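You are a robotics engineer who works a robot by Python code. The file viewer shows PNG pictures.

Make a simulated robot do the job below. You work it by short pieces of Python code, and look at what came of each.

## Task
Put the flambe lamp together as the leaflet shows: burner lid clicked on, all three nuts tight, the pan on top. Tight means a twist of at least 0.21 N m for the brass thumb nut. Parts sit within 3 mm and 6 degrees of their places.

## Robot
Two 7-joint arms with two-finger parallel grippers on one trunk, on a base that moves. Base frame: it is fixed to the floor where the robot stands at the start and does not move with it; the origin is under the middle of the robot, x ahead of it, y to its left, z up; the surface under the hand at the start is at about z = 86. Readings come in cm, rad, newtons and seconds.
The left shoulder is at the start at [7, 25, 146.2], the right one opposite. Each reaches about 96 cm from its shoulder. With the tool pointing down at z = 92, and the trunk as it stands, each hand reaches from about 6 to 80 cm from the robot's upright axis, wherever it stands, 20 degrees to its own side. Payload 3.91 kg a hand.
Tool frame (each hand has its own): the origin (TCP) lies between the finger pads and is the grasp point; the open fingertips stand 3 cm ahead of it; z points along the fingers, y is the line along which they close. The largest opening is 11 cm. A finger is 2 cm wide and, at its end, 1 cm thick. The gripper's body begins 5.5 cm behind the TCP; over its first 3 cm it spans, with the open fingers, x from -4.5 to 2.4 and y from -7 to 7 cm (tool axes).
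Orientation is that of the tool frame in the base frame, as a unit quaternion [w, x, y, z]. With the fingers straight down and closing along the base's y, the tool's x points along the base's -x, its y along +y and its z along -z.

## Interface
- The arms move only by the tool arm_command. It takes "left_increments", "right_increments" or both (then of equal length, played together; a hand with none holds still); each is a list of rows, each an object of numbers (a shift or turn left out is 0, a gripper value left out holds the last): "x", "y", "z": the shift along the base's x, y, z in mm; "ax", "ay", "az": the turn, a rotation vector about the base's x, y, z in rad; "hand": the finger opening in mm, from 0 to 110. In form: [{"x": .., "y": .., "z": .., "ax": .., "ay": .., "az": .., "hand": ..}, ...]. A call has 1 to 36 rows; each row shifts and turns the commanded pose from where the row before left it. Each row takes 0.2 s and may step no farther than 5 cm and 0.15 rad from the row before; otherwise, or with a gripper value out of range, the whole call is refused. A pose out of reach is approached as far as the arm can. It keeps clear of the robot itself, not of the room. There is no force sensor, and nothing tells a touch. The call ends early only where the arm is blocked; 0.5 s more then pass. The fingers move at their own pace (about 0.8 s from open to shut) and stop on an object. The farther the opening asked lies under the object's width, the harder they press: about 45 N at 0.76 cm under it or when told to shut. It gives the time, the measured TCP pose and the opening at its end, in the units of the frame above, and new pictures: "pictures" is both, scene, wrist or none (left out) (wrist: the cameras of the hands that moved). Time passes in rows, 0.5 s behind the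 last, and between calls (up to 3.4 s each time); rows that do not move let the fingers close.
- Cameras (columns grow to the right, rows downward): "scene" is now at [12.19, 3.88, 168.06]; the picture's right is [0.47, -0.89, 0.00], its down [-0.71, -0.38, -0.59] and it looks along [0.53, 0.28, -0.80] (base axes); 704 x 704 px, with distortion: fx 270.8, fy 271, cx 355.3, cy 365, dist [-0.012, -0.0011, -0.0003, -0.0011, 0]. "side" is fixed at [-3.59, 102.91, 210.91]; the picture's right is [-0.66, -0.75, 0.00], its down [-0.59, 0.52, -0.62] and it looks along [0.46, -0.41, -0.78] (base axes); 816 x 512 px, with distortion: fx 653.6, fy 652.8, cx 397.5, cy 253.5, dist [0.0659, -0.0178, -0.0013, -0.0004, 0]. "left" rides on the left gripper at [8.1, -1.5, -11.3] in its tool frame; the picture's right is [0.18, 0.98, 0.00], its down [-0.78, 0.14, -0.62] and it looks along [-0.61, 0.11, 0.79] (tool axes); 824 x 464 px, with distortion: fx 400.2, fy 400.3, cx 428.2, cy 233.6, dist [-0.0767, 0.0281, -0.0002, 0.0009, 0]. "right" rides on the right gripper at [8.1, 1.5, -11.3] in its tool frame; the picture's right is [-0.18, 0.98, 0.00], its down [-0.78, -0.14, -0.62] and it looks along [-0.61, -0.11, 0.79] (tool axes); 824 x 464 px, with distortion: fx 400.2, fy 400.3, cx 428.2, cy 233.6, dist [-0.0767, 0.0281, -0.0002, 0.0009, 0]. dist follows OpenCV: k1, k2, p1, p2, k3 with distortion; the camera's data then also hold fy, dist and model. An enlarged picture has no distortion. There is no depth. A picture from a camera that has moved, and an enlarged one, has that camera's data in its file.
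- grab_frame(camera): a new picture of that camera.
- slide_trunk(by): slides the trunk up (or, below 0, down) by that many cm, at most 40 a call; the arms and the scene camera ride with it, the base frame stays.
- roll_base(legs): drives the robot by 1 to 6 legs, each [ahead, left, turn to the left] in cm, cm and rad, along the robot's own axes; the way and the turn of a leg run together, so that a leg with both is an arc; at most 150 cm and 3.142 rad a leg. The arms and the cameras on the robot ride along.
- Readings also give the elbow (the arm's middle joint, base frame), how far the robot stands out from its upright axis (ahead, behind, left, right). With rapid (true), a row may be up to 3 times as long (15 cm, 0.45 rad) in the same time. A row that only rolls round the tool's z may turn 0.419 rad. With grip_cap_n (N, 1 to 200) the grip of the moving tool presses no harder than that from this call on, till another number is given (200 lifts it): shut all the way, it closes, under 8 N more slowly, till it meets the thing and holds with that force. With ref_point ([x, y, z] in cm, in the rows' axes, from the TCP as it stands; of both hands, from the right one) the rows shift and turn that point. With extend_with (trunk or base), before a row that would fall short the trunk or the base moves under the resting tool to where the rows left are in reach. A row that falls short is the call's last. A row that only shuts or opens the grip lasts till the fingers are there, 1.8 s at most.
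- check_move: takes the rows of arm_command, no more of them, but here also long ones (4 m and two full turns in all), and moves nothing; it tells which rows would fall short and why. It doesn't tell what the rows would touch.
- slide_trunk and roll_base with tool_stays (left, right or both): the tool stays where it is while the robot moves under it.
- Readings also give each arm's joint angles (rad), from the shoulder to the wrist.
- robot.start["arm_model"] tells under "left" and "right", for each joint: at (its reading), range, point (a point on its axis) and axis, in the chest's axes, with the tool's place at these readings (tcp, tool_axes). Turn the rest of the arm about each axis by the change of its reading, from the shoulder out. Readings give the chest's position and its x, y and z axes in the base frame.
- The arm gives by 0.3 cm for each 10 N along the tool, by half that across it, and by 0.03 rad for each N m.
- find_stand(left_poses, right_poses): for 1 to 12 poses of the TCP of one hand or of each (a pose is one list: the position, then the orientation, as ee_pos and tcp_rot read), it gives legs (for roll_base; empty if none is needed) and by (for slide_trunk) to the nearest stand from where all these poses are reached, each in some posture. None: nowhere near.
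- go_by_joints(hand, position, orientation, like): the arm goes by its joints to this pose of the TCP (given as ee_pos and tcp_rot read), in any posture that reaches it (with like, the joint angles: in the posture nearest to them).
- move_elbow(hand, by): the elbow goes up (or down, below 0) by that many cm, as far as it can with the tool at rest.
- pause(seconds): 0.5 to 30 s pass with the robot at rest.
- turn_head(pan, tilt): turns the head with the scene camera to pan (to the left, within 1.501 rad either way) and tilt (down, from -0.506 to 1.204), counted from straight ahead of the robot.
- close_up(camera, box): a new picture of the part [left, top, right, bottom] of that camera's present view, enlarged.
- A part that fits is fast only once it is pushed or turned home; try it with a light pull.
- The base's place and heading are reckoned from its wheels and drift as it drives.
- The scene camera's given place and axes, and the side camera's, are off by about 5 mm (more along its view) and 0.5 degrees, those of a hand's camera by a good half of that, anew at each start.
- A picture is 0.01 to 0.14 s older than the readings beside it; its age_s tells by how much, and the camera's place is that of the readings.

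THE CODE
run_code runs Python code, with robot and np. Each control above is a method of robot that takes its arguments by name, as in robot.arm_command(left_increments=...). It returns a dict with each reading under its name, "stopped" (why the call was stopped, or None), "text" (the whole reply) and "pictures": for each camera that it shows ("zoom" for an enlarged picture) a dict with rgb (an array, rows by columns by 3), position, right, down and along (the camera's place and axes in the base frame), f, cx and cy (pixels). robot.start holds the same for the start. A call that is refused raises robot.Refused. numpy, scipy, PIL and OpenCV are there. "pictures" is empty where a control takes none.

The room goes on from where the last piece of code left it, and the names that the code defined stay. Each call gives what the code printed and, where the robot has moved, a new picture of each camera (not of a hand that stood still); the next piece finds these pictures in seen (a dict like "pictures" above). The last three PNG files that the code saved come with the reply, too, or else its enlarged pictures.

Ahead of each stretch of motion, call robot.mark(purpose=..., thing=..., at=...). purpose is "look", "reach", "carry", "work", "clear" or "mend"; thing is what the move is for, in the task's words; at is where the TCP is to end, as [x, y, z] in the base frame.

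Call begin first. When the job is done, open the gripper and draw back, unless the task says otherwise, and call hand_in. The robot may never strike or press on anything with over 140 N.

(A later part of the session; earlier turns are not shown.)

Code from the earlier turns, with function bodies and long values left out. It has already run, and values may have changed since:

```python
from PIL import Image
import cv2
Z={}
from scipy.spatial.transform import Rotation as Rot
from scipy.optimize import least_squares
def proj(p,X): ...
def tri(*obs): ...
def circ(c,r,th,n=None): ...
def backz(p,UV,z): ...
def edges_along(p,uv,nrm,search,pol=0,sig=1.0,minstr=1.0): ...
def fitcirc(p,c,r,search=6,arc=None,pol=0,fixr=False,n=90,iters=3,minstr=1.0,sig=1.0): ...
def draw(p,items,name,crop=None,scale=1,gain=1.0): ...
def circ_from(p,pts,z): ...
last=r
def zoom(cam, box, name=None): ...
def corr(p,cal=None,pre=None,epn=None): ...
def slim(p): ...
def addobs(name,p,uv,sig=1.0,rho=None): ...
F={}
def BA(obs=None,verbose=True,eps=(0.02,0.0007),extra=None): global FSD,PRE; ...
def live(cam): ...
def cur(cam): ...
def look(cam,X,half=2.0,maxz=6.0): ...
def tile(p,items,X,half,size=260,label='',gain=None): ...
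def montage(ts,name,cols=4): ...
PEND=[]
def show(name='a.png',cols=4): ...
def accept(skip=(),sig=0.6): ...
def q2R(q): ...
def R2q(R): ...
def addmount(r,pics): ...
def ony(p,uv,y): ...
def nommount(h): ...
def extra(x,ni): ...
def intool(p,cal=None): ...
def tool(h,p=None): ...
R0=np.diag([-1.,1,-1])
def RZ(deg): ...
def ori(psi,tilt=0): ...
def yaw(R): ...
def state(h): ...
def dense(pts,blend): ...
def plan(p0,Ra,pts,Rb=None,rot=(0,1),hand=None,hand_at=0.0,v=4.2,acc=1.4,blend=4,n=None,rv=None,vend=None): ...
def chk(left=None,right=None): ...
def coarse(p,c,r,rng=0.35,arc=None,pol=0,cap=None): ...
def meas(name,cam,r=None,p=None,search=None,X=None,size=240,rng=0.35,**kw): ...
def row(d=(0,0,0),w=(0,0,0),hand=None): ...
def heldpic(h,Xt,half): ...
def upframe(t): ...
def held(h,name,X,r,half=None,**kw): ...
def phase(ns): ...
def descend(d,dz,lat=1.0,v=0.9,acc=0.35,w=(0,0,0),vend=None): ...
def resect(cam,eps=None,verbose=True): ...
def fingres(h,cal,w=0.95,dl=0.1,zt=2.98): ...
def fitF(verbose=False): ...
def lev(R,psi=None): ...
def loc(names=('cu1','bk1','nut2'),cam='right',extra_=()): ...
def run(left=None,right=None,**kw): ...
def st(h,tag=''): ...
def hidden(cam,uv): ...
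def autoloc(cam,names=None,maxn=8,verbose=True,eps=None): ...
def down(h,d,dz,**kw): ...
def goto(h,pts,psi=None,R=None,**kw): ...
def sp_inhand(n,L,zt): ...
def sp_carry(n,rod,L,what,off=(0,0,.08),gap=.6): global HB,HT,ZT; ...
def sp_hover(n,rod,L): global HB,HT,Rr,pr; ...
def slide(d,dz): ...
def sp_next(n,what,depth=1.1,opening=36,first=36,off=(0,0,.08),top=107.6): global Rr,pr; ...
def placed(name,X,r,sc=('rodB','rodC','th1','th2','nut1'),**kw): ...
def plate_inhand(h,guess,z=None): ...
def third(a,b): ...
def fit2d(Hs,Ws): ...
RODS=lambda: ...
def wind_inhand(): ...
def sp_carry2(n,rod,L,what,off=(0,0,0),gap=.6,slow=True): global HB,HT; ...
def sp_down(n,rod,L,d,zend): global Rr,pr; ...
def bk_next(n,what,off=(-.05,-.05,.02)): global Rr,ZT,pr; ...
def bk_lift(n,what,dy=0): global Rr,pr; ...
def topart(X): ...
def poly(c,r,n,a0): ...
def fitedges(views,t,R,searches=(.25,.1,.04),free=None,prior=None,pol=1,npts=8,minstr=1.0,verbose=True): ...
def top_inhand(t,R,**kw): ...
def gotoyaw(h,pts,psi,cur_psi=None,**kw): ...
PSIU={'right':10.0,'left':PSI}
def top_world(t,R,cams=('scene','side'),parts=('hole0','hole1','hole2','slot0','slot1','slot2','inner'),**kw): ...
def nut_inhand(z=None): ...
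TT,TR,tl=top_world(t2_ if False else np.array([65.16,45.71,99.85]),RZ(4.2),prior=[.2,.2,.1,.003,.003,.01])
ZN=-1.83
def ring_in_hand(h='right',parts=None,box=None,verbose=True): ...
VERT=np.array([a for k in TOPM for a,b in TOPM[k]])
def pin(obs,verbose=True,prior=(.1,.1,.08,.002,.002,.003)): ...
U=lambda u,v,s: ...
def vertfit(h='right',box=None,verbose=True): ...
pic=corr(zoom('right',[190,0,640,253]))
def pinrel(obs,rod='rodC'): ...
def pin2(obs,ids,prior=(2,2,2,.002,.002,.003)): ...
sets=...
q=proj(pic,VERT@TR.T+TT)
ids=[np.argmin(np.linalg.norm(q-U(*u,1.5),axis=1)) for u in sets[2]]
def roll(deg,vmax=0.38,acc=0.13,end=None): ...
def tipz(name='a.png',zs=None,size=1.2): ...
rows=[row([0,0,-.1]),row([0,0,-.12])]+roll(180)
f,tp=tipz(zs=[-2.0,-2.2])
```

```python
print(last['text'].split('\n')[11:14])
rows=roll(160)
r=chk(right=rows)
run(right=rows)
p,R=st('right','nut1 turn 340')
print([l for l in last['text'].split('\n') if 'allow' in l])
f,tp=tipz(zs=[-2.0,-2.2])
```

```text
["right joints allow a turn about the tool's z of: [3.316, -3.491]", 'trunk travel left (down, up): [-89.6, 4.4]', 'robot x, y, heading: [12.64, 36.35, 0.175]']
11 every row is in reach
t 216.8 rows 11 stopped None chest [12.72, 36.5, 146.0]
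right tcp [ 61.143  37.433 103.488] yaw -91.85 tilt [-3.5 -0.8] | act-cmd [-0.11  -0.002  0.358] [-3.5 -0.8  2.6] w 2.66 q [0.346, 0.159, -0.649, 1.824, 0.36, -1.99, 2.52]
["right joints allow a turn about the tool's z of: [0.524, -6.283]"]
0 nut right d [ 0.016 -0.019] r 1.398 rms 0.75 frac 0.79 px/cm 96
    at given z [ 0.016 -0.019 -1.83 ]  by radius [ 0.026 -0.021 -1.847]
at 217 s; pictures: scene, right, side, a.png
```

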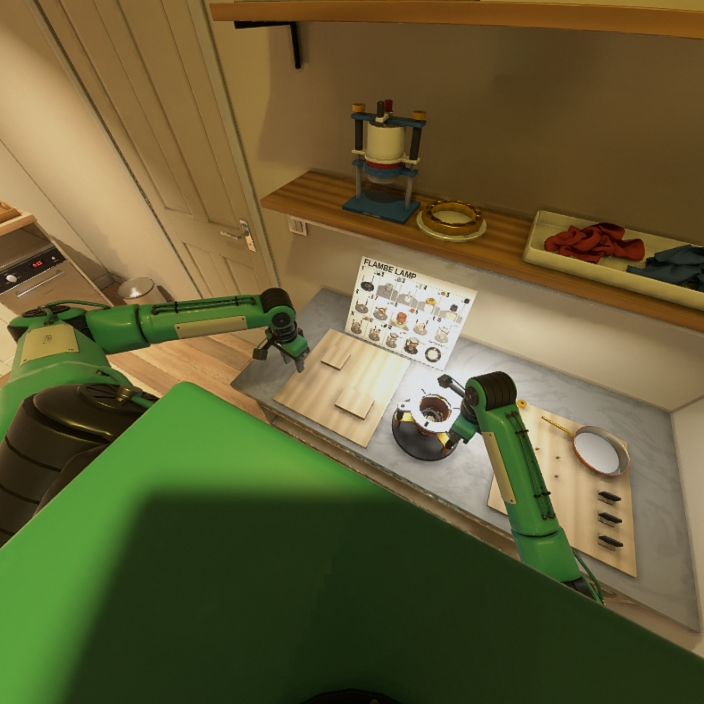

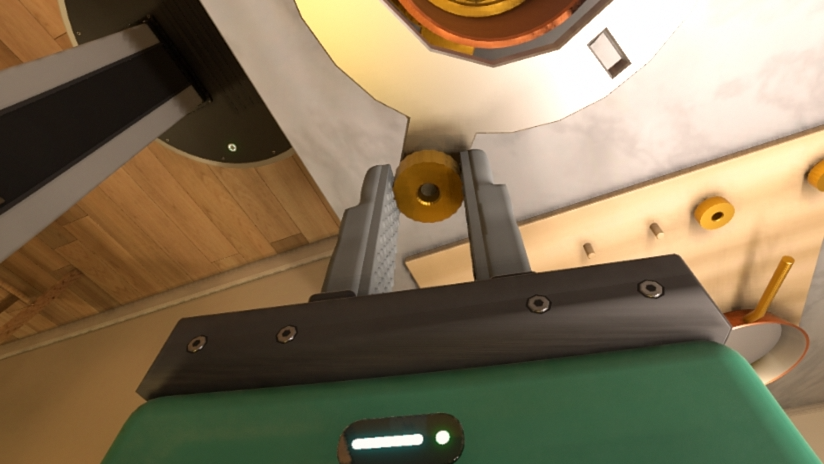

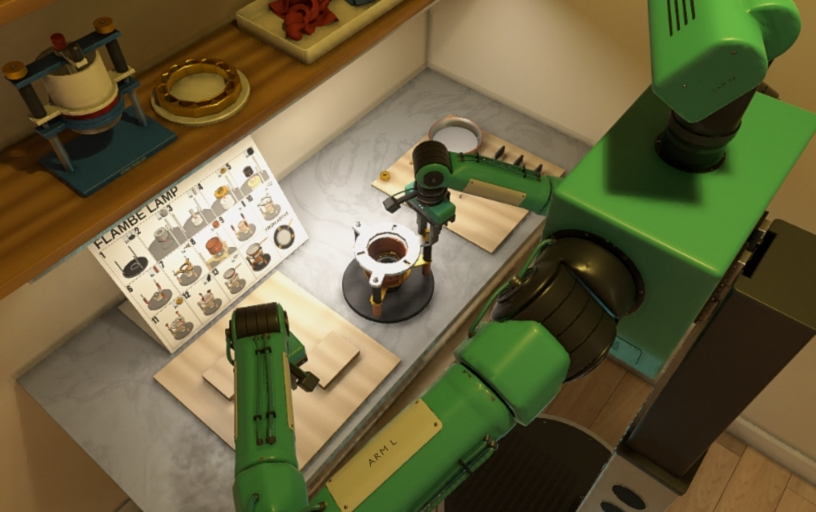

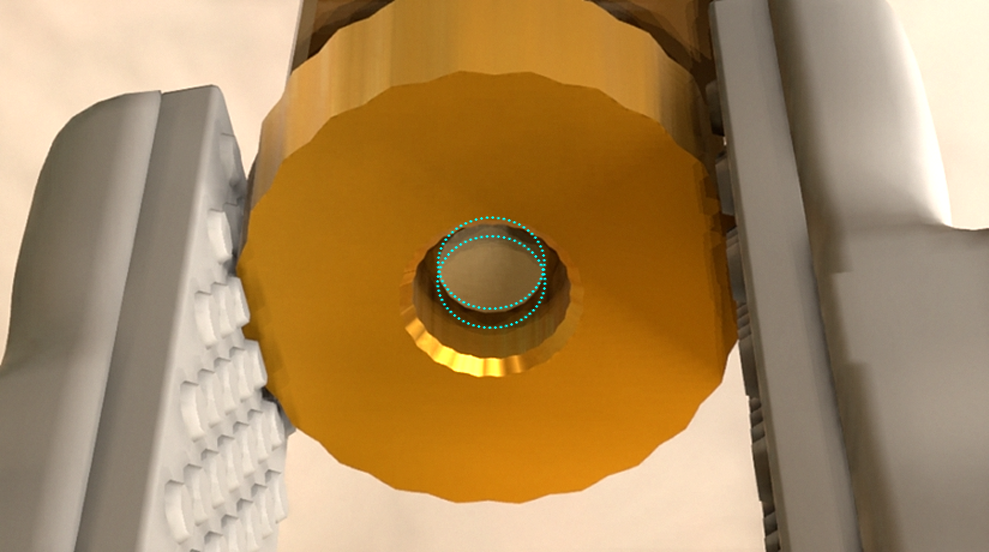

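```python
def tipfit(zs0,name='a.png'):
    """height of the rod's tip in the hand, from the near edge of its flat top, and the nut's top"""
    f,tt=nut_inhand(); c=f['c_r'] if f else np.array([0,0,ZN])
    tp=upframe(heldpic('right',R0@np.array([0,0,ZN-.2]),0.9))
    return f,tp
rows=[row([0,0,.25],hand=38),row(hand=38)]+roll(-344,vmax=0.41,acc=0.16)
r=chk(right=rows); run(right=rows)
p,R=st('right','back 1')
f=held('right','nut',[0,0,-1.72],1.4,size=400); show('b.png',1); PEND.clear()
```

```text
20 every row is in reach
t 221.1 rows 20 stopped None chest [12.86, 36.52, 145.99]
right tcp [ 61.155  37.441 103.525] yaw -107.64 tilt [-4.8 -0.5] | act-cmd [-0.098  0.006  0.145] [-4.8 -0.5  6.4] w 3.76 q [1.199, 0.492, -1.754, 1.827, 1.148, -1.326, -2.81]
0 nut right d [ 0.043 -0.008] r 1.396 rms 0.72 frac 0.78 px/cm 96
    at given z [ 0.043 -0.008 -1.72 ]  by radius [ 0.066 -0.013 -1.757]
at 221 s; pictures: scene, right, side, b.png
```

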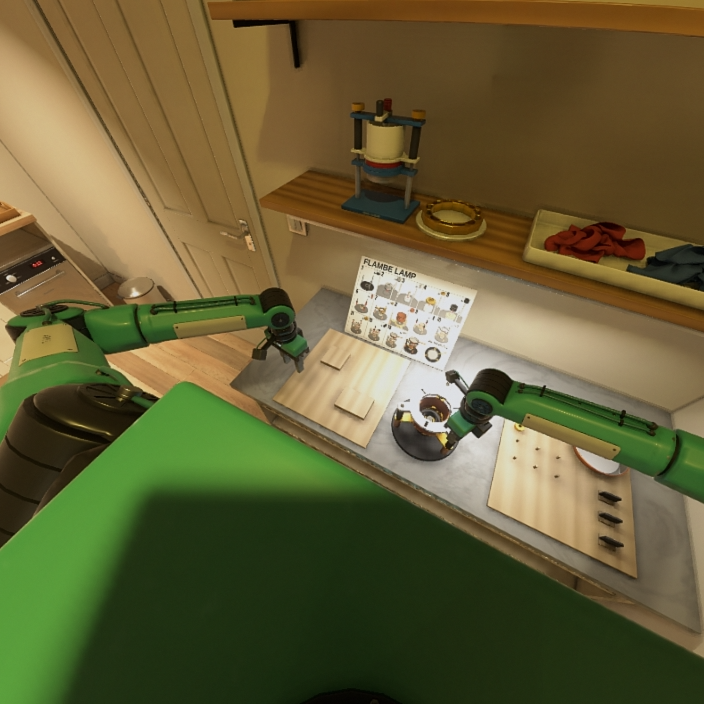

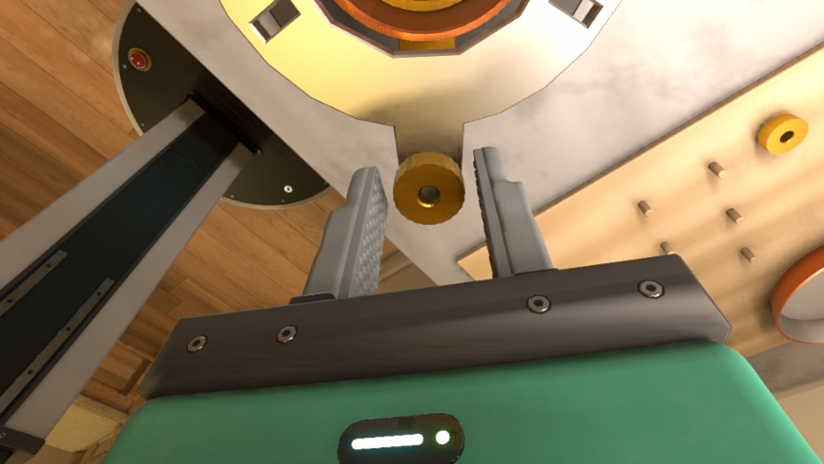

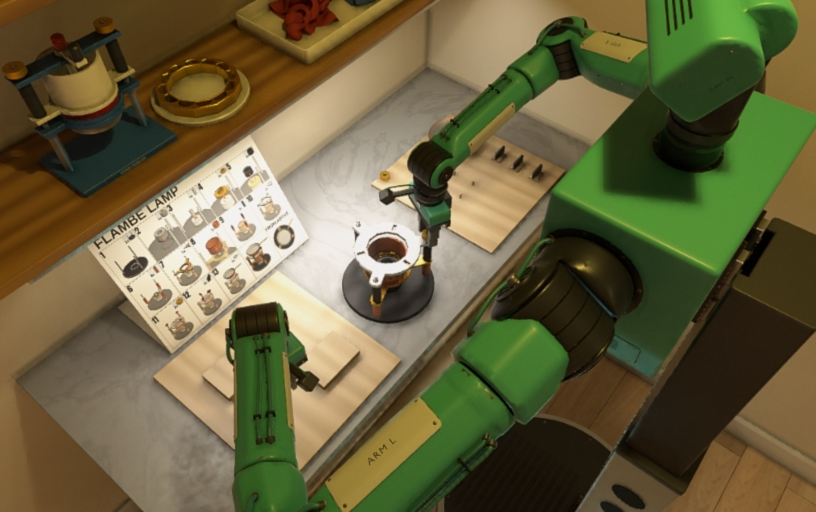

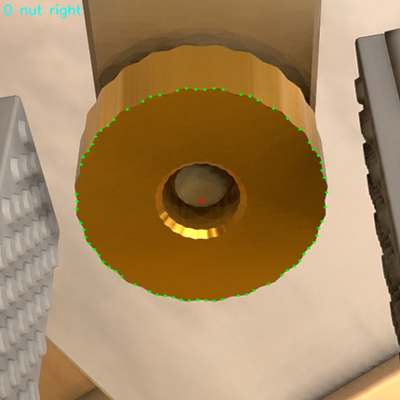

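```python
def depth(name='a.png',zn=None):
    """rod tip below (+) or above (-) the nut's top face"""
    zn=ZN if zn is None else zn
    f=held('right','nut',[0,0,zn],1.4,arc=[(-65,65),(115,245)],size=300,minstr=.4); PEND.clear()
    c=f['c']; tp=upframe(heldpic('right',R0@np.array([0,0,zn-.1]),0.7))
    # near edge of the rod's flat top
    a=np.radians(np.linspace(140,220,17)); best=[]
    g=cv2.GaussianBlur(tp['rgb'].astype(np.float32),(0,0),1.2)
    from scipy.ndimage import map_coordinates
    zs=np.arange(-.6,.2,.004); sc=[]
    for dz in zs:
        o=[]
        for r in(.288,.312):
            uv=proj(tp,np.c_[c[0]+r*np.cos(a),c[1]+r*np.sin(a),np.full(len(a),zn+dz)])
            o.append(np.stack([map_coordinates(g[:,:,k],[uv[:,1],uv[:,0]],order=1) for k in range(3)],1))
        sc.append(np.log((o[0][:,2]+8)/(o[1][:,2]+8)).mean())
    dz=zs[np.argmax(sc)]
    draw(tp,[(np.array([c[0],c[1],zn+dz]),.3),(c,.5)],name,crop=[262,100,562,364],scale=1.6,gain=1.4)
    print('tip relative to nut top %.3f (score %.2f)'%(dz,max(sc))); return dz
ZN=-1.75
print(depth('b.png'))
rows=[row(hand=0)]+roll(360,vmax=0.41,acc=0.16)
r=chk(right=rows); run(right=rows,grip_cap_n=22)
p,R=st('right','stroke 2')
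depth()
```

```text
0 nut right d [ 0.062 -0.012] r 1.398 rms 0.73 frac 0.80 px/cm 96
    at given z [ 0.062 -0.012 -1.75 ]  by radius [ 0.073 -0.014 -1.768]
tip relative to nut top -0.360 (score 0.53)
-0.35999999999999976
19 every row is in reach
t 225.9 rows 19 stopped None chest [12.85, 36.52, 146.22]
right tcp [ 61.226  37.362 103.253] yaw -108.29 tilt [-2.4  3.7] | act-cmd [-0.026 -0.073 -0.127] [-2.4  3.7 -5. ] w 2.65 q [0.314, 0.119, -0.602, 1.82, 0.3, -2.004, 2.749]
0 nut right d [ 0.086 -0.03 ] r 1.404 rms 0.71 frac 0.78 px/cm 96
    at given z [ 0.086 -0.03  -1.75 ]  by radius [ 0.063 -0.026 -1.713]
tip relative to nut top -0.212 (score 0.90)
at 226 s; pictures: scene, right, side, b.png, a.png
```

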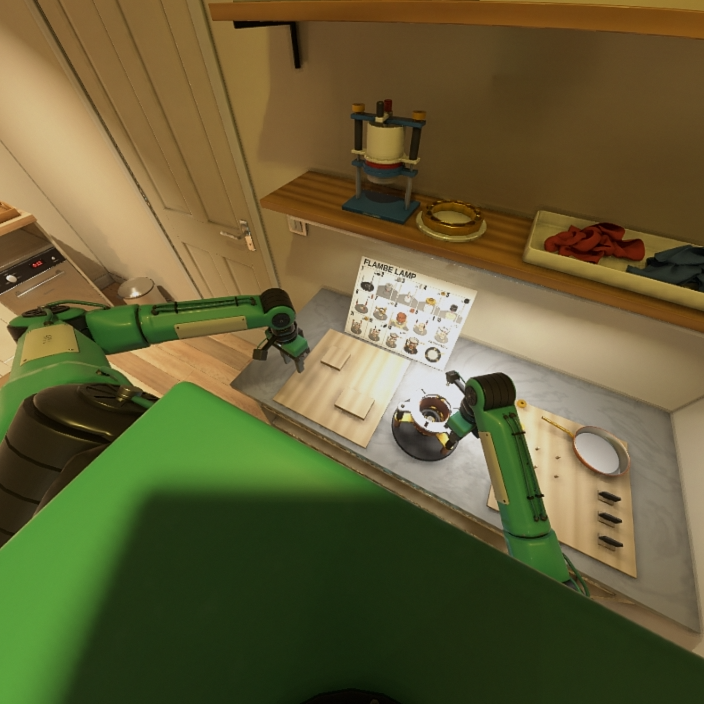

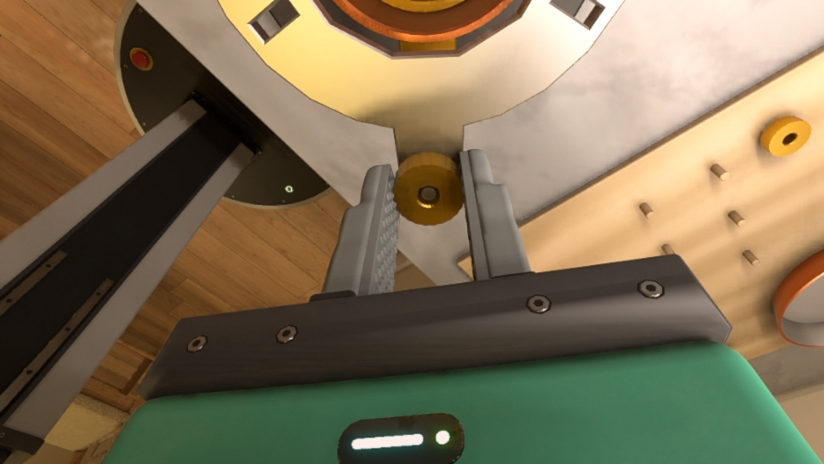

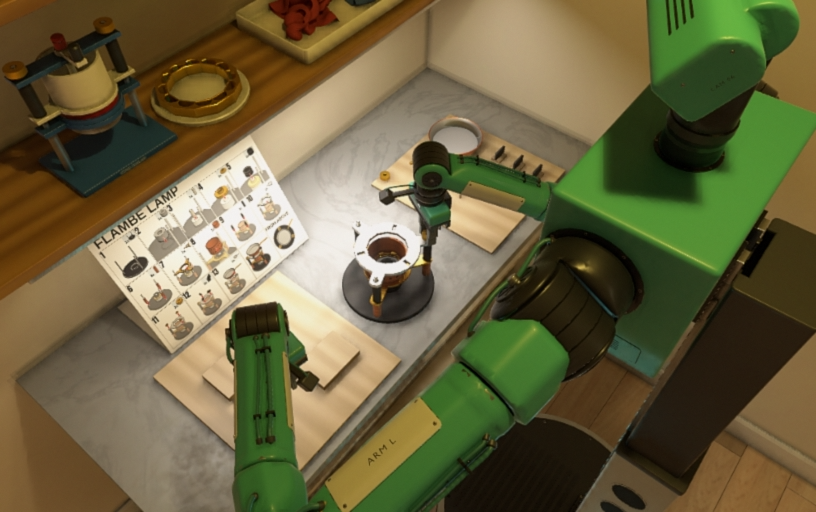

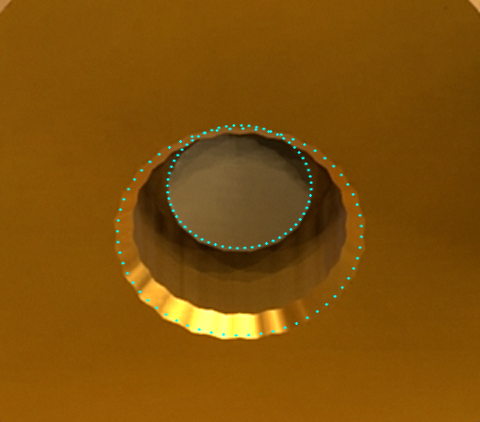

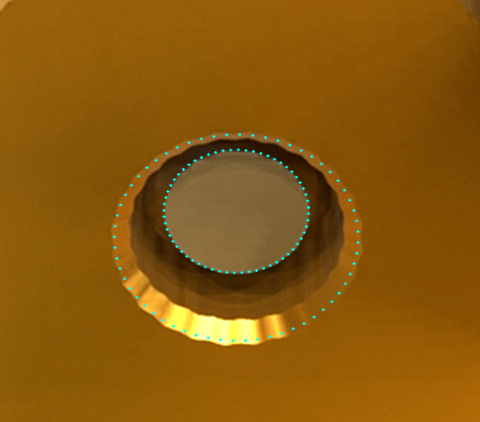

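```python
def rods(names=('rodA','rodB'),name=None):
    PEND.clear(); out={}
    import io,contextlib
    for n in names:
        with contextlib.redirect_stdout(io.StringIO()):
            fs=[meas(n,c,size=200,pol=-1) for c in('side','scene')]
        print(n,[None if f is None else ((f['c']-F[n])[:2].round(3),round(f['frac'],2),round(f['r'],2)) for f in fs])
    if name: show(name,4)
    PEND.clear()
rods(name='b.png')
t_,R_,tl=top_world(TT,TR,parts=('slot0','slot1','slot2','hole0','hole1')); print(t_-TT)
Z['end2']=corr(zoom('right',[190,0,640,253]))
```

```text
rodA [(array([0.002, 0.017]), np.float64(1.0), np.float64(0.3)), (array([ 0.01 , -0.052]), np.float64(0.58), np.float64(0.32))]
rodB [(array([-0.033,  0.013]), np.float64(0.74), np.float64(0.27)), (array([-0.021, -0.028]), np.float64(0.82), np.float64(0.27))]
fit t [65.168 45.695 99.869] rot(deg) [ 0.104 -0.036  4.321] inliers 201/222 rms 0.96
[-0.021  0.015  0.041]
at 226 s; pictures: b.png
```

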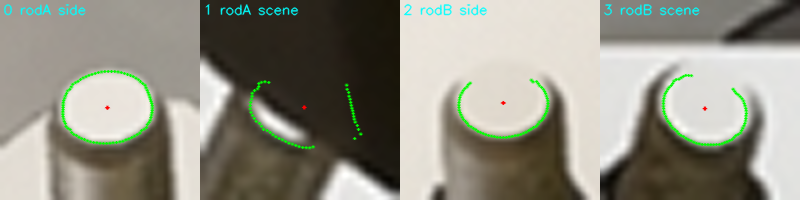

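```python
def stroke(back=360,fwd=360,dz=0,end=None,hand=0):
    return [row(hand=38) if not dz else row([0,0,dz],hand=38)]+roll(-back,vmax=0.415,acc=0.235)+[{'hand':float(hand)}]+roll(fwd,vmax=0.415,acc=0.235,end=end)
rows=stroke(); print(len(rows),[r.get('az') for r in rows[:19]])
r=chk(right=rows); run(right=rows)
p,R=st('right','stroke 3')
depth(); Z['end3']=corr(zoom('right',[190,0,640,253]))
```

```text
36 [0.0, 0.12498, 0.34732, 0.41066, 0.41066, 0.41066, 0.41066, 0.41066, 0.41066, 0.41066, 0.41066, 0.41066, 0.41066, 0.41066, 0.41066, 0.41066, 0.34732, 0.12498, None]
36 every row is in reach
t 234.7 rows 36 stopped None chest [12.78, 36.58, 146.15]
right tcp [ 61.191  37.513 103.303] yaw -108.20 tilt [-6.1  4.4] | act-cmd [-0.062  0.078 -0.077] [-6.1  4.4 -3.4] w 2.65 q [0.323, 0.131, -0.618, 1.82, 0.318, -2.002, 2.765]
0 nut right d [-0.003 -0.013] r 1.386 rms 0.70 frac 0.76 px/cm 96
    at given z [-0.003 -0.013 -1.75 ]  by radius [ 0.078 -0.028 -1.88 ]
tip relative to nut top -0.200 (score 0.71)
at 235 s; pictures: scene, side, a.png
```

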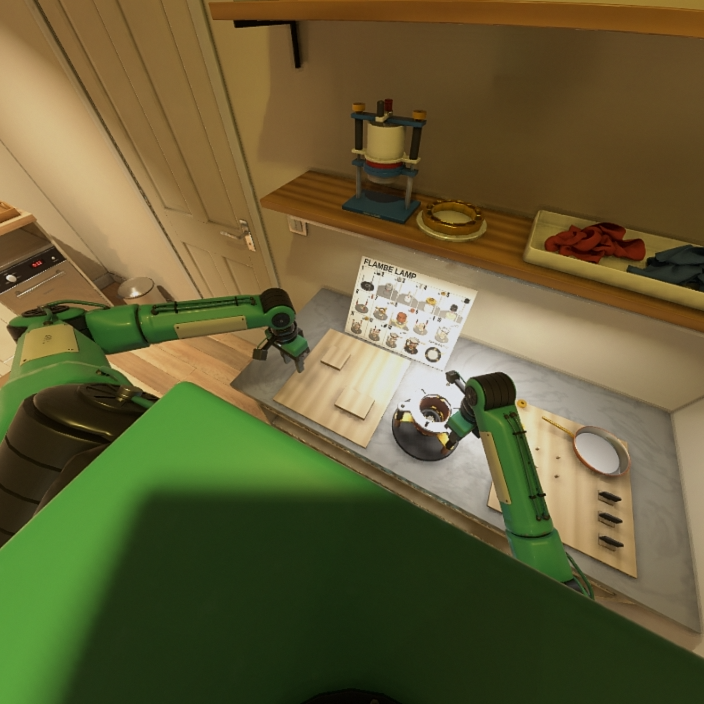

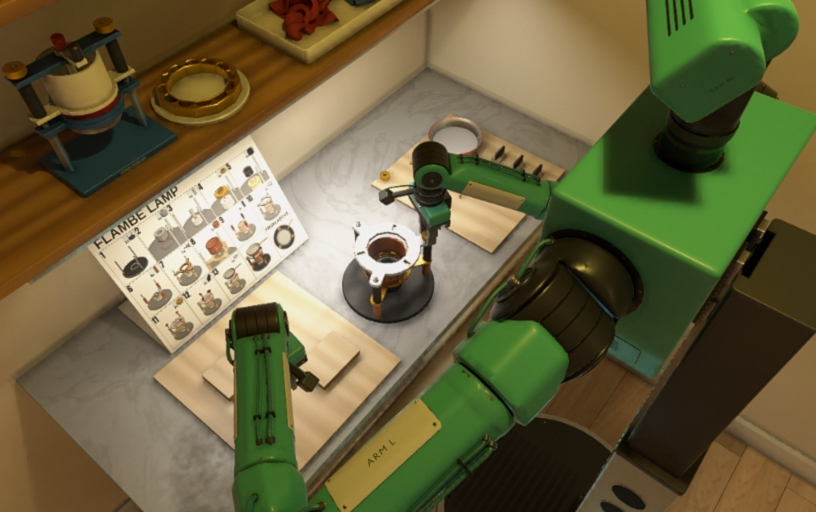

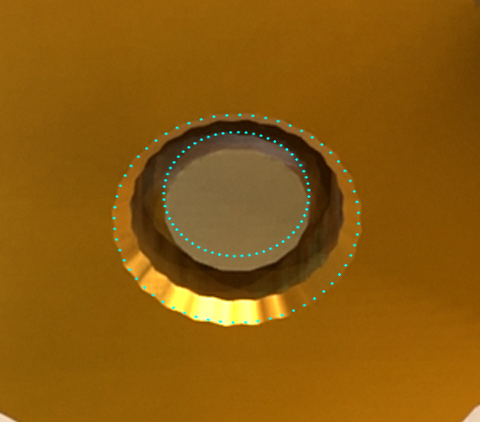

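```python
from scipy.ndimage import map_coordinates
def depth(name='a.png',zn=None):
    zn=ZN if zn is None else zn
    import io,contextlib
    with contextlib.redirect_stdout(io.StringIO()):
        f=held('right','nut',[0,0,zn],1.4,arc=[(-65,65),(115,245)],size=300,minstr=.4); PEND.clear()
    c=f['c_r']; zn=c[2]; tp=upframe(heldpic('right',R0@np.array([0,0,zn-.1]),0.7))
    a=np.radians(np.linspace(-50,50,21)); g=cv2.GaussianBlur(tp['rgb'].astype(np.float32),(0,0),1.0)
    zs=np.arange(-.6,.25,.004); sc=[]
    for dz in zs:
        o=[]
        for r in(.285,.315):
            uv=proj(tp,np.c_[c[0]+r*np.cos(a),c[1]+r*np.sin(a),np.full(len(a),zn+dz)])
            o.append(map_coordinates(g[:,:,2],[uv[:,1],uv[:,0]],order=1))
        sc.append(np.log((o[0]+10)/(o[1]+10)).mean())
    dz=zs[np.argmax(sc)]
    draw(tp,[(np.array([c[0],c[1],zn+dz]),.3),(c,.5)],name,crop=[262,100,562,364],scale=1.6,gain=1.4)
    print('nut in hand',c,'tip relative to nut top %.3f (score %.2f)'%(dz,max(sc))); return dz
ZN=-1.85; depth()
def relpose(pa,pb,mask=None):
    """turn (mrad, + = hand anticlockwise) and shift of the hand between two pictures of the same box, by the ring's top plane"""
    ga,gb=[cv2.GaussianBlur(cv2.cvtColor(q['rgb'],cv2.COLOR_RGB2GRAY).astype(np.float32),(0,0),1.2) for q in(pa,pb)]
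    return ga,gb
im=np.dstack([cv2.cvtColor(Z['end2']['rgb'],cv2.COLOR_RGB2GRAY)]+[cv2.cvtColor(Z['end3']['rgb'],cv2.COLOR_RGB2GRAY)]*2); Image.fromarray(im).resize((1236,696)).save('b.png')
```

```text
nut in hand [ 0.082 -0.028 -1.889] tip relative to nut top -0.072 (score 1.46)
at 235 s; pictures: a.png, b.png
```

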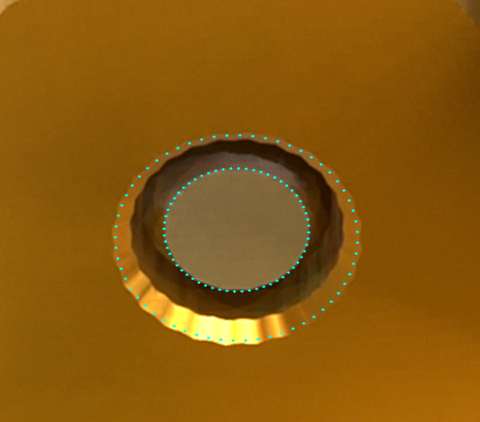

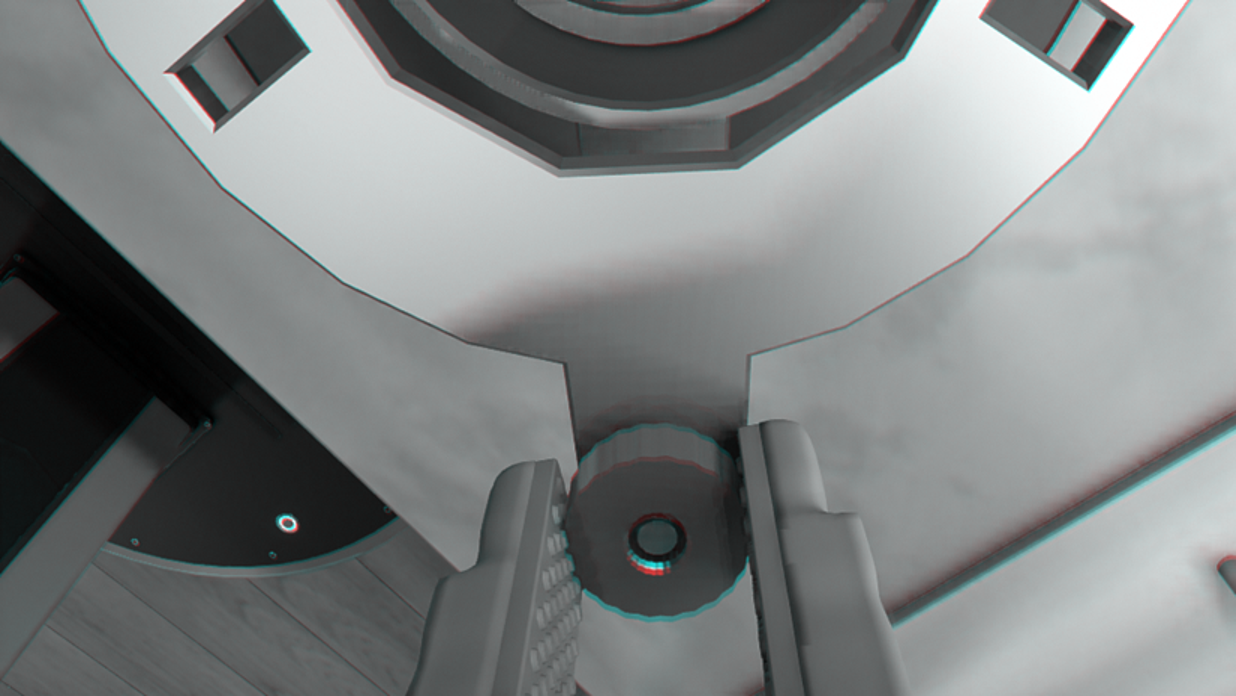

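```python
rows=stroke(360,315,dz=-0.05)
r=chk(right=rows); run(right=rows,grip_cap_n=8)
p,R=st('right','stroke 4')
ZN=-1.95; depth(); Z['end4']=corr(zoom('right',[190,0,640,253])); rods()
```

```text
34 every row is in reach
t 243.3 rows 34 stopped None chest [12.77, 36.44, 145.99]
right tcp [ 61.092  37.341 103.294] yaw -63.15 tilt [-3.5 -2.1] | act-cmd [-0.16  -0.093 -0.036] [-3.5 -2.1 -2.6] w 2.71 q [0.45, 0.278, -0.81, 1.826, 0.534, -1.913, 2.183]
nut in hand [ 0.024 -0.027 -2.066] tip relative to nut top 0.044 (score 2.03)
rodA [(array([0.007, 0.017]), np.float64(1.0), np.float64(0.3)), (array([ 0.03 , -0.022]), np.float64(1.0), np.float64(0.28))]
rodB [(array([-0.033, -0.   ]), np.float64(0.73), np.float64(0.27)), (array([-0.014, -0.055]), np.float64(0.81), np.float64(0.27))]
at 243 s; pictures: scene, right, side, a.png
```

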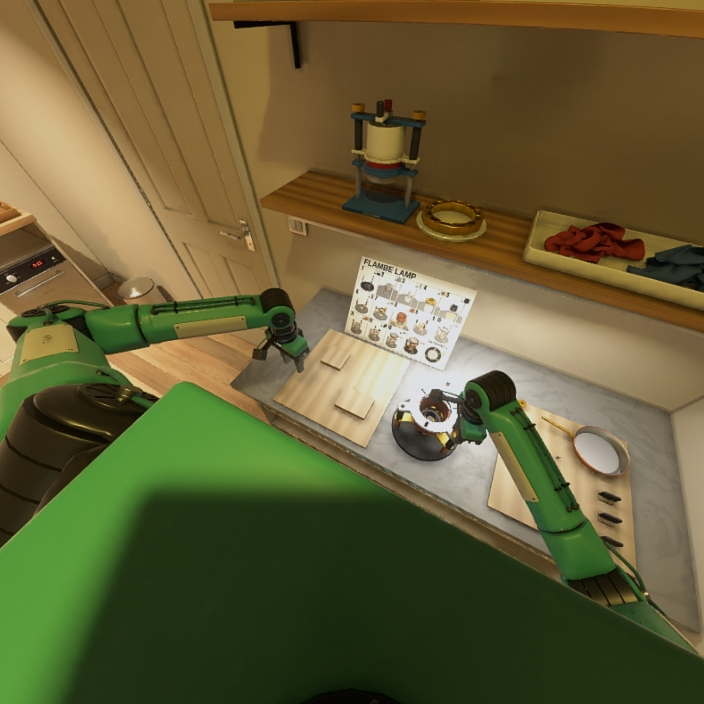

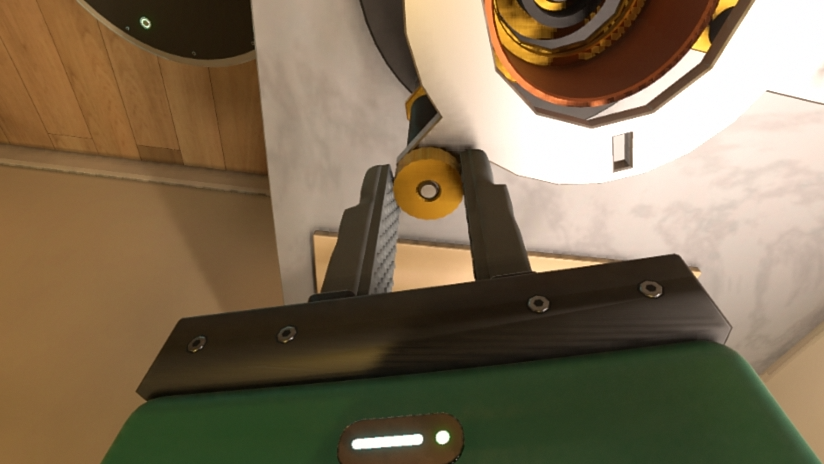

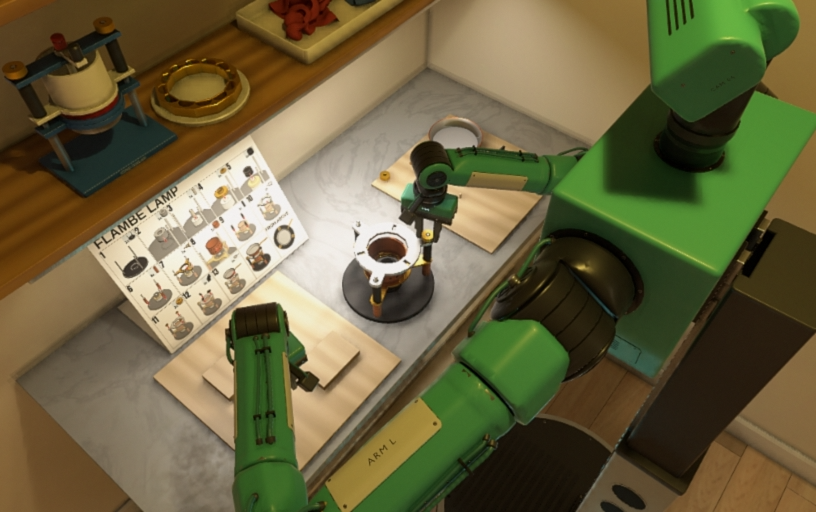

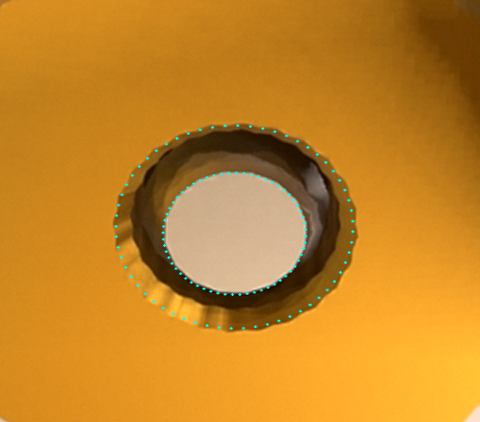

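```python
def knurl(zn=None,name=None):
    zn=ZN if zn is None else zn
    import io,contextlib
    with contextlib.redirect_stdout(io.StringIO()):
        f=held('right','nut',[0,0,zn],1.4,arc=[(-65,65),(115,245)],size=300,minstr=.4); PEND.clear()
    c=f['c_r']; tp=f['p']; g=cv2.GaussianBlur(tp['rgb'].astype(np.float32),(0,0),.8); out=[]
    for a0,a1 in((-45,45),(135,225)):
        a=np.radians(np.arange(a0,a1,.5)); rs=np.arange(1.32,1.48,.003); rr=[]
        for t in a:
            uv=proj(tp,np.c_[c[0]+rs*np.cos(t),c[1]+rs*np.sin(t),np.full(len(rs),c[2])])
            v=np.stack([map_coordinates(g[:,:,k],[uv[:,1],uv[:,0]],order=1) for k in range(3)],1)
            d=np.linalg.norm(np.gradient(v,axis=0),axis=1); w=np.maximum(d-.6*d.max(),0); rr.append((w*rs).sum()/w.sum())
        rr=np.array(rr); A=np.c_[np.ones(len(a)),np.cos(a),np.sin(a),np.cos(24*a),np.sin(24*a)]
        x=least_squares(lambda x:(A@x-rr)/.006,np.linalg.lstsq(A,rr,rcond=None)[0],loss='cauchy').x
        out.append((round(float(np.degrees(np.arctan2(x[4],x[3]))/24%15),2),round(float(np.hypot(x[3],x[4])),3)))
    print('knurl phase in hand (deg mod 15, amp)',out); return out
ZN=-2.05; knurl()
rows=roll(52,vmax=.25,acc=.1); r=chk(right=rows); run(right=rows)
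p,R=st('right','stroke 4b'); knurl(); depth(); rods()
print([l for l in last['text'].split('\n') if 'allow' in l])
```

```text
knurl phase in hand (deg mod 15, amp) [(1.08, 0.013), (0.94, 0.013)]
6 every row is in reach
t 244.8 rows 6 stopped None chest [12.79, 36.44, 145.99]
right tcp [ 61.022  37.322 103.347] yaw -115.00 tilt [-7.2  3.7] | act-cmd [-0.231 -0.113  0.017] [-7.2  3.7  0.1] w 2.71 q [0.311, 0.112, -0.597, 1.822, 0.29, -2.012, 2.859]
knurl phase in hand (deg mod 15, amp) [(1.33, 0.013), (1.07, 0.013)]
nut in hand [ 0.04  -0.028 -2.082] tip relative to nut top 0.056 (score 1.35)
rodA [(array([0.006, 0.017]), np.float64(1.0), np.float64(0.3)), (array([ 0.036, -0.014]), np.float64(1.0), np.float64(0.29))]
rodB [(array([-0.033,  0.   ]), np.float64(0.73), np.float64(0.27)), (array([-0.011, -0.05 ]), np.float64(0.8), np.float64(0.27))]
["right joints allow a turn about the tool's z of: [0.175, -6.283]"]
at 245 s; pictures: scene, right, side, a.png
```

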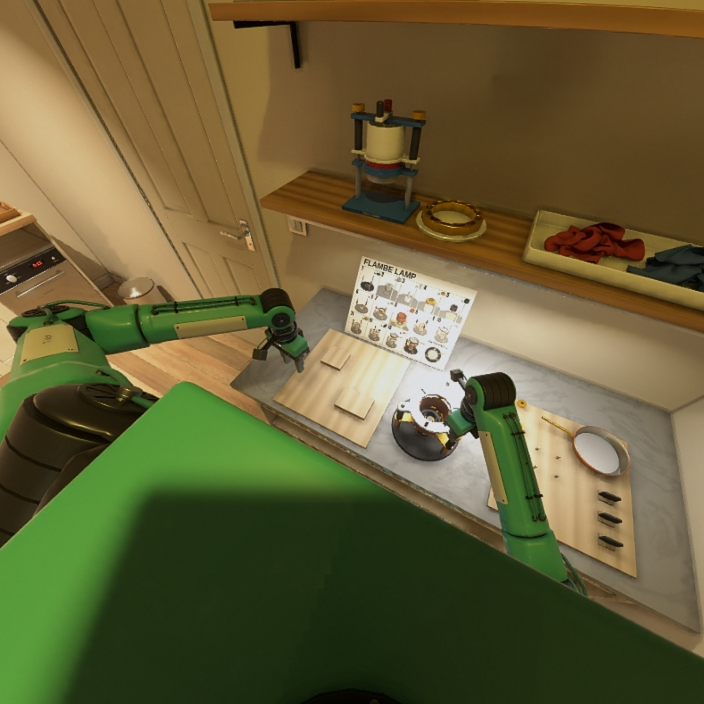

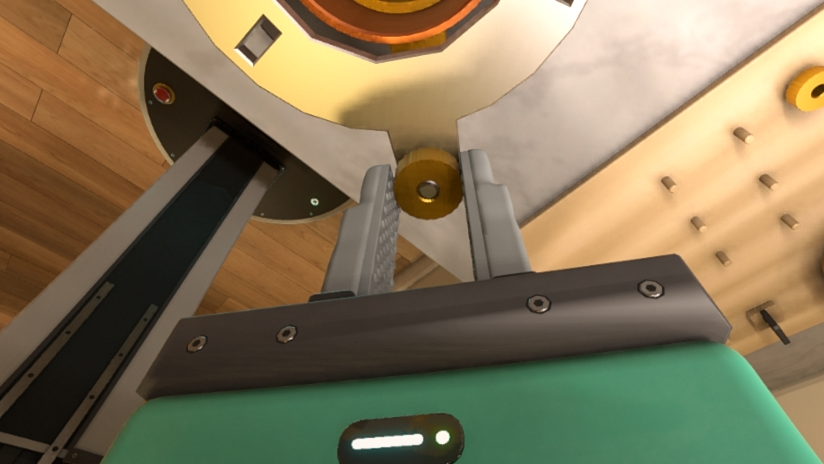

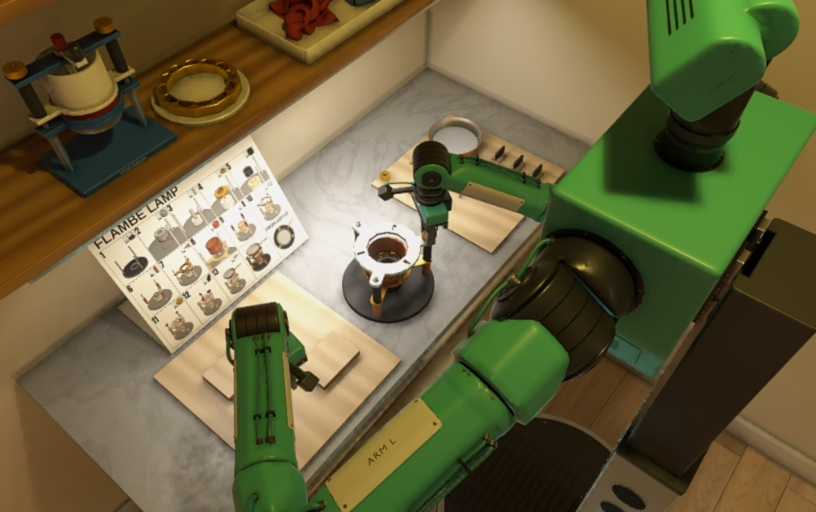

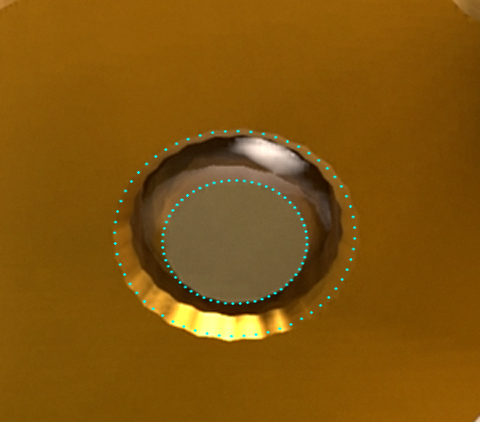

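```python
rows=[row([0,0,-.15],hand=38)]+roll(-365,vmax=0.415,acc=0.2)+[{'hand':0.}]+roll(150,vmax=.35,acc=.15)
r=chk(right=rows); run(right=rows)
p,R=st('right','stroke 5'); ZN=-1.95; knurl(); depth(); rods()
```

```text
30 every row is in reach
t 252.4 rows 30 stopped None chest [12.89, 36.38, 146.15]
right tcp [ 61.031  37.375 103.244] yaw 99.92 tilt [-4.5  1.3] | act-cmd [-0.222 -0.06   0.064] [-4.5  1.3 -1.3] w 2.75 q [0.888, 0.492, -1.379, 1.82, 0.96, -1.569, -0.3]
knurl phase in hand (deg mod 15, amp) [(6.53, 0.013), (6.97, 0.014)]
nut in hand [ 0.009 -0.001 -1.909] tip relative to nut top 0.064 (score 2.02)
rodA [(array([0.008, 0.017]), np.float64(1.0), np.float64(0.3)), (array([ 0.027, -0.008]), np.float64(1.0), np.float64(0.29))]
rodB [(array([-0.033, -0.002]), np.float64(0.73), np.float64(0.27)), (array([-0.026, -0.046]), np.float64(0.83), np.float64(0.27))]
at 252 s; pictures: scene, right, side, a.png
```

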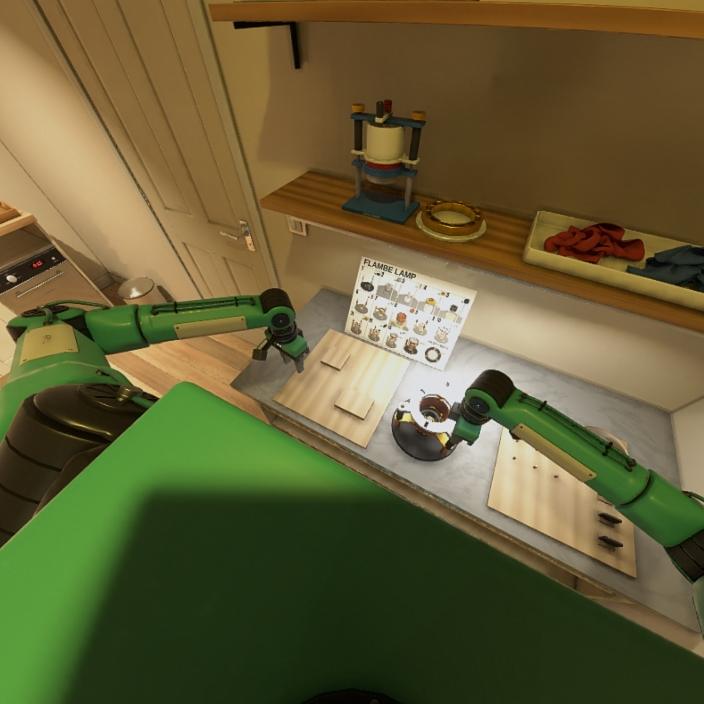

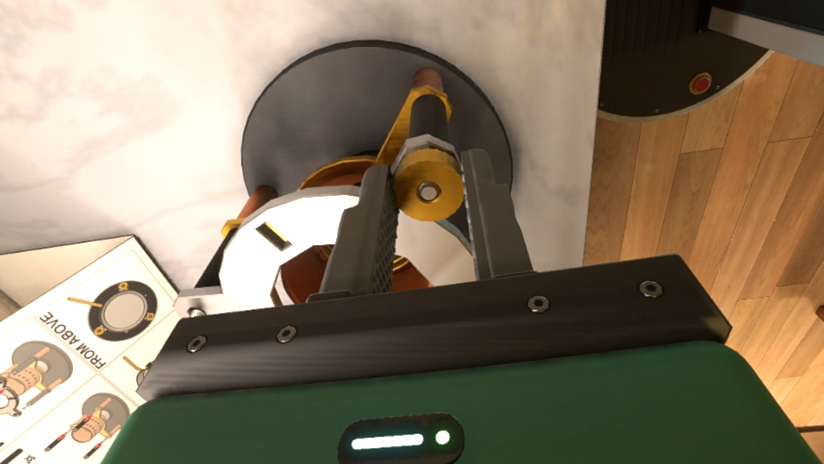

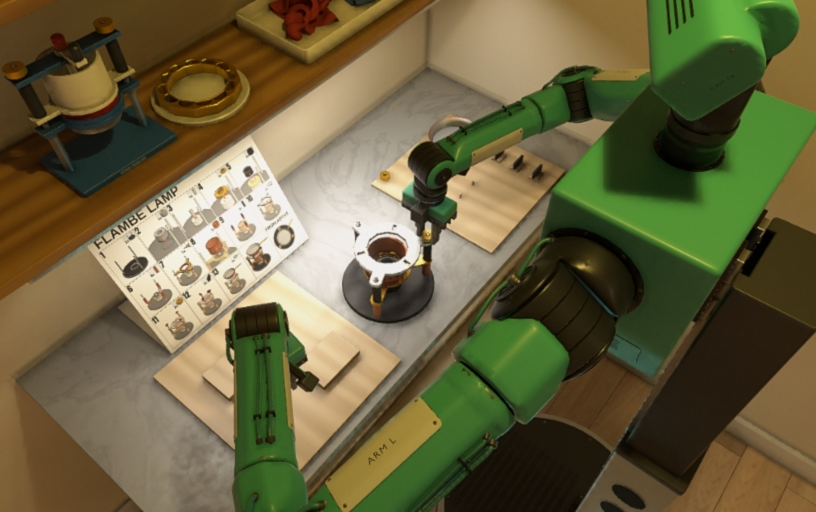

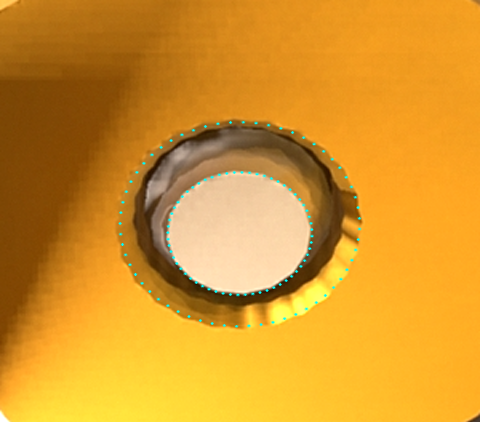

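```python
rows=[row(hand=0)]+roll(20,vmax=.12,acc=.06)
run(right=rows,grip_cap_n=28)
p,R=st('right','nip 1'); knurl(); depth(); rods()
Z['nipA']=cur('right')
```

```text
t 253.8 rows 6 stopped None chest [12.77, 36.48, 146.12]
right tcp [ 61.048  37.318 103.207] yaw 80.61 tilt [-4.3  0.2] | act-cmd [-0.204 -0.117  0.027] [-4.3  0.3 10.8] w 2.64 q [0.852, 0.483, -1.332, 1.822, 0.93, -1.602, 0.019]
knurl phase in hand (deg mod 15, amp) [(1.99, 0.014), (2.29, 0.015)]
nut in hand [ 0.022 -0.018 -1.912] tip relative to nut top 0.072 (score 2.33)
rodA [(array([0.008, 0.017]), np.float64(1.0), np.float64(0.3)), (array([0.042, 0.006]), np.float64(1.0), np.float64(0.29))]
rodB [(array([-0.033, -0.002]), np.float64(0.73), np.float64(0.27)), (array([-0.024, -0.049]), np.float64(0.81), np.float64(0.27))]
at 254 s; pictures: scene, right, side, a.png
```

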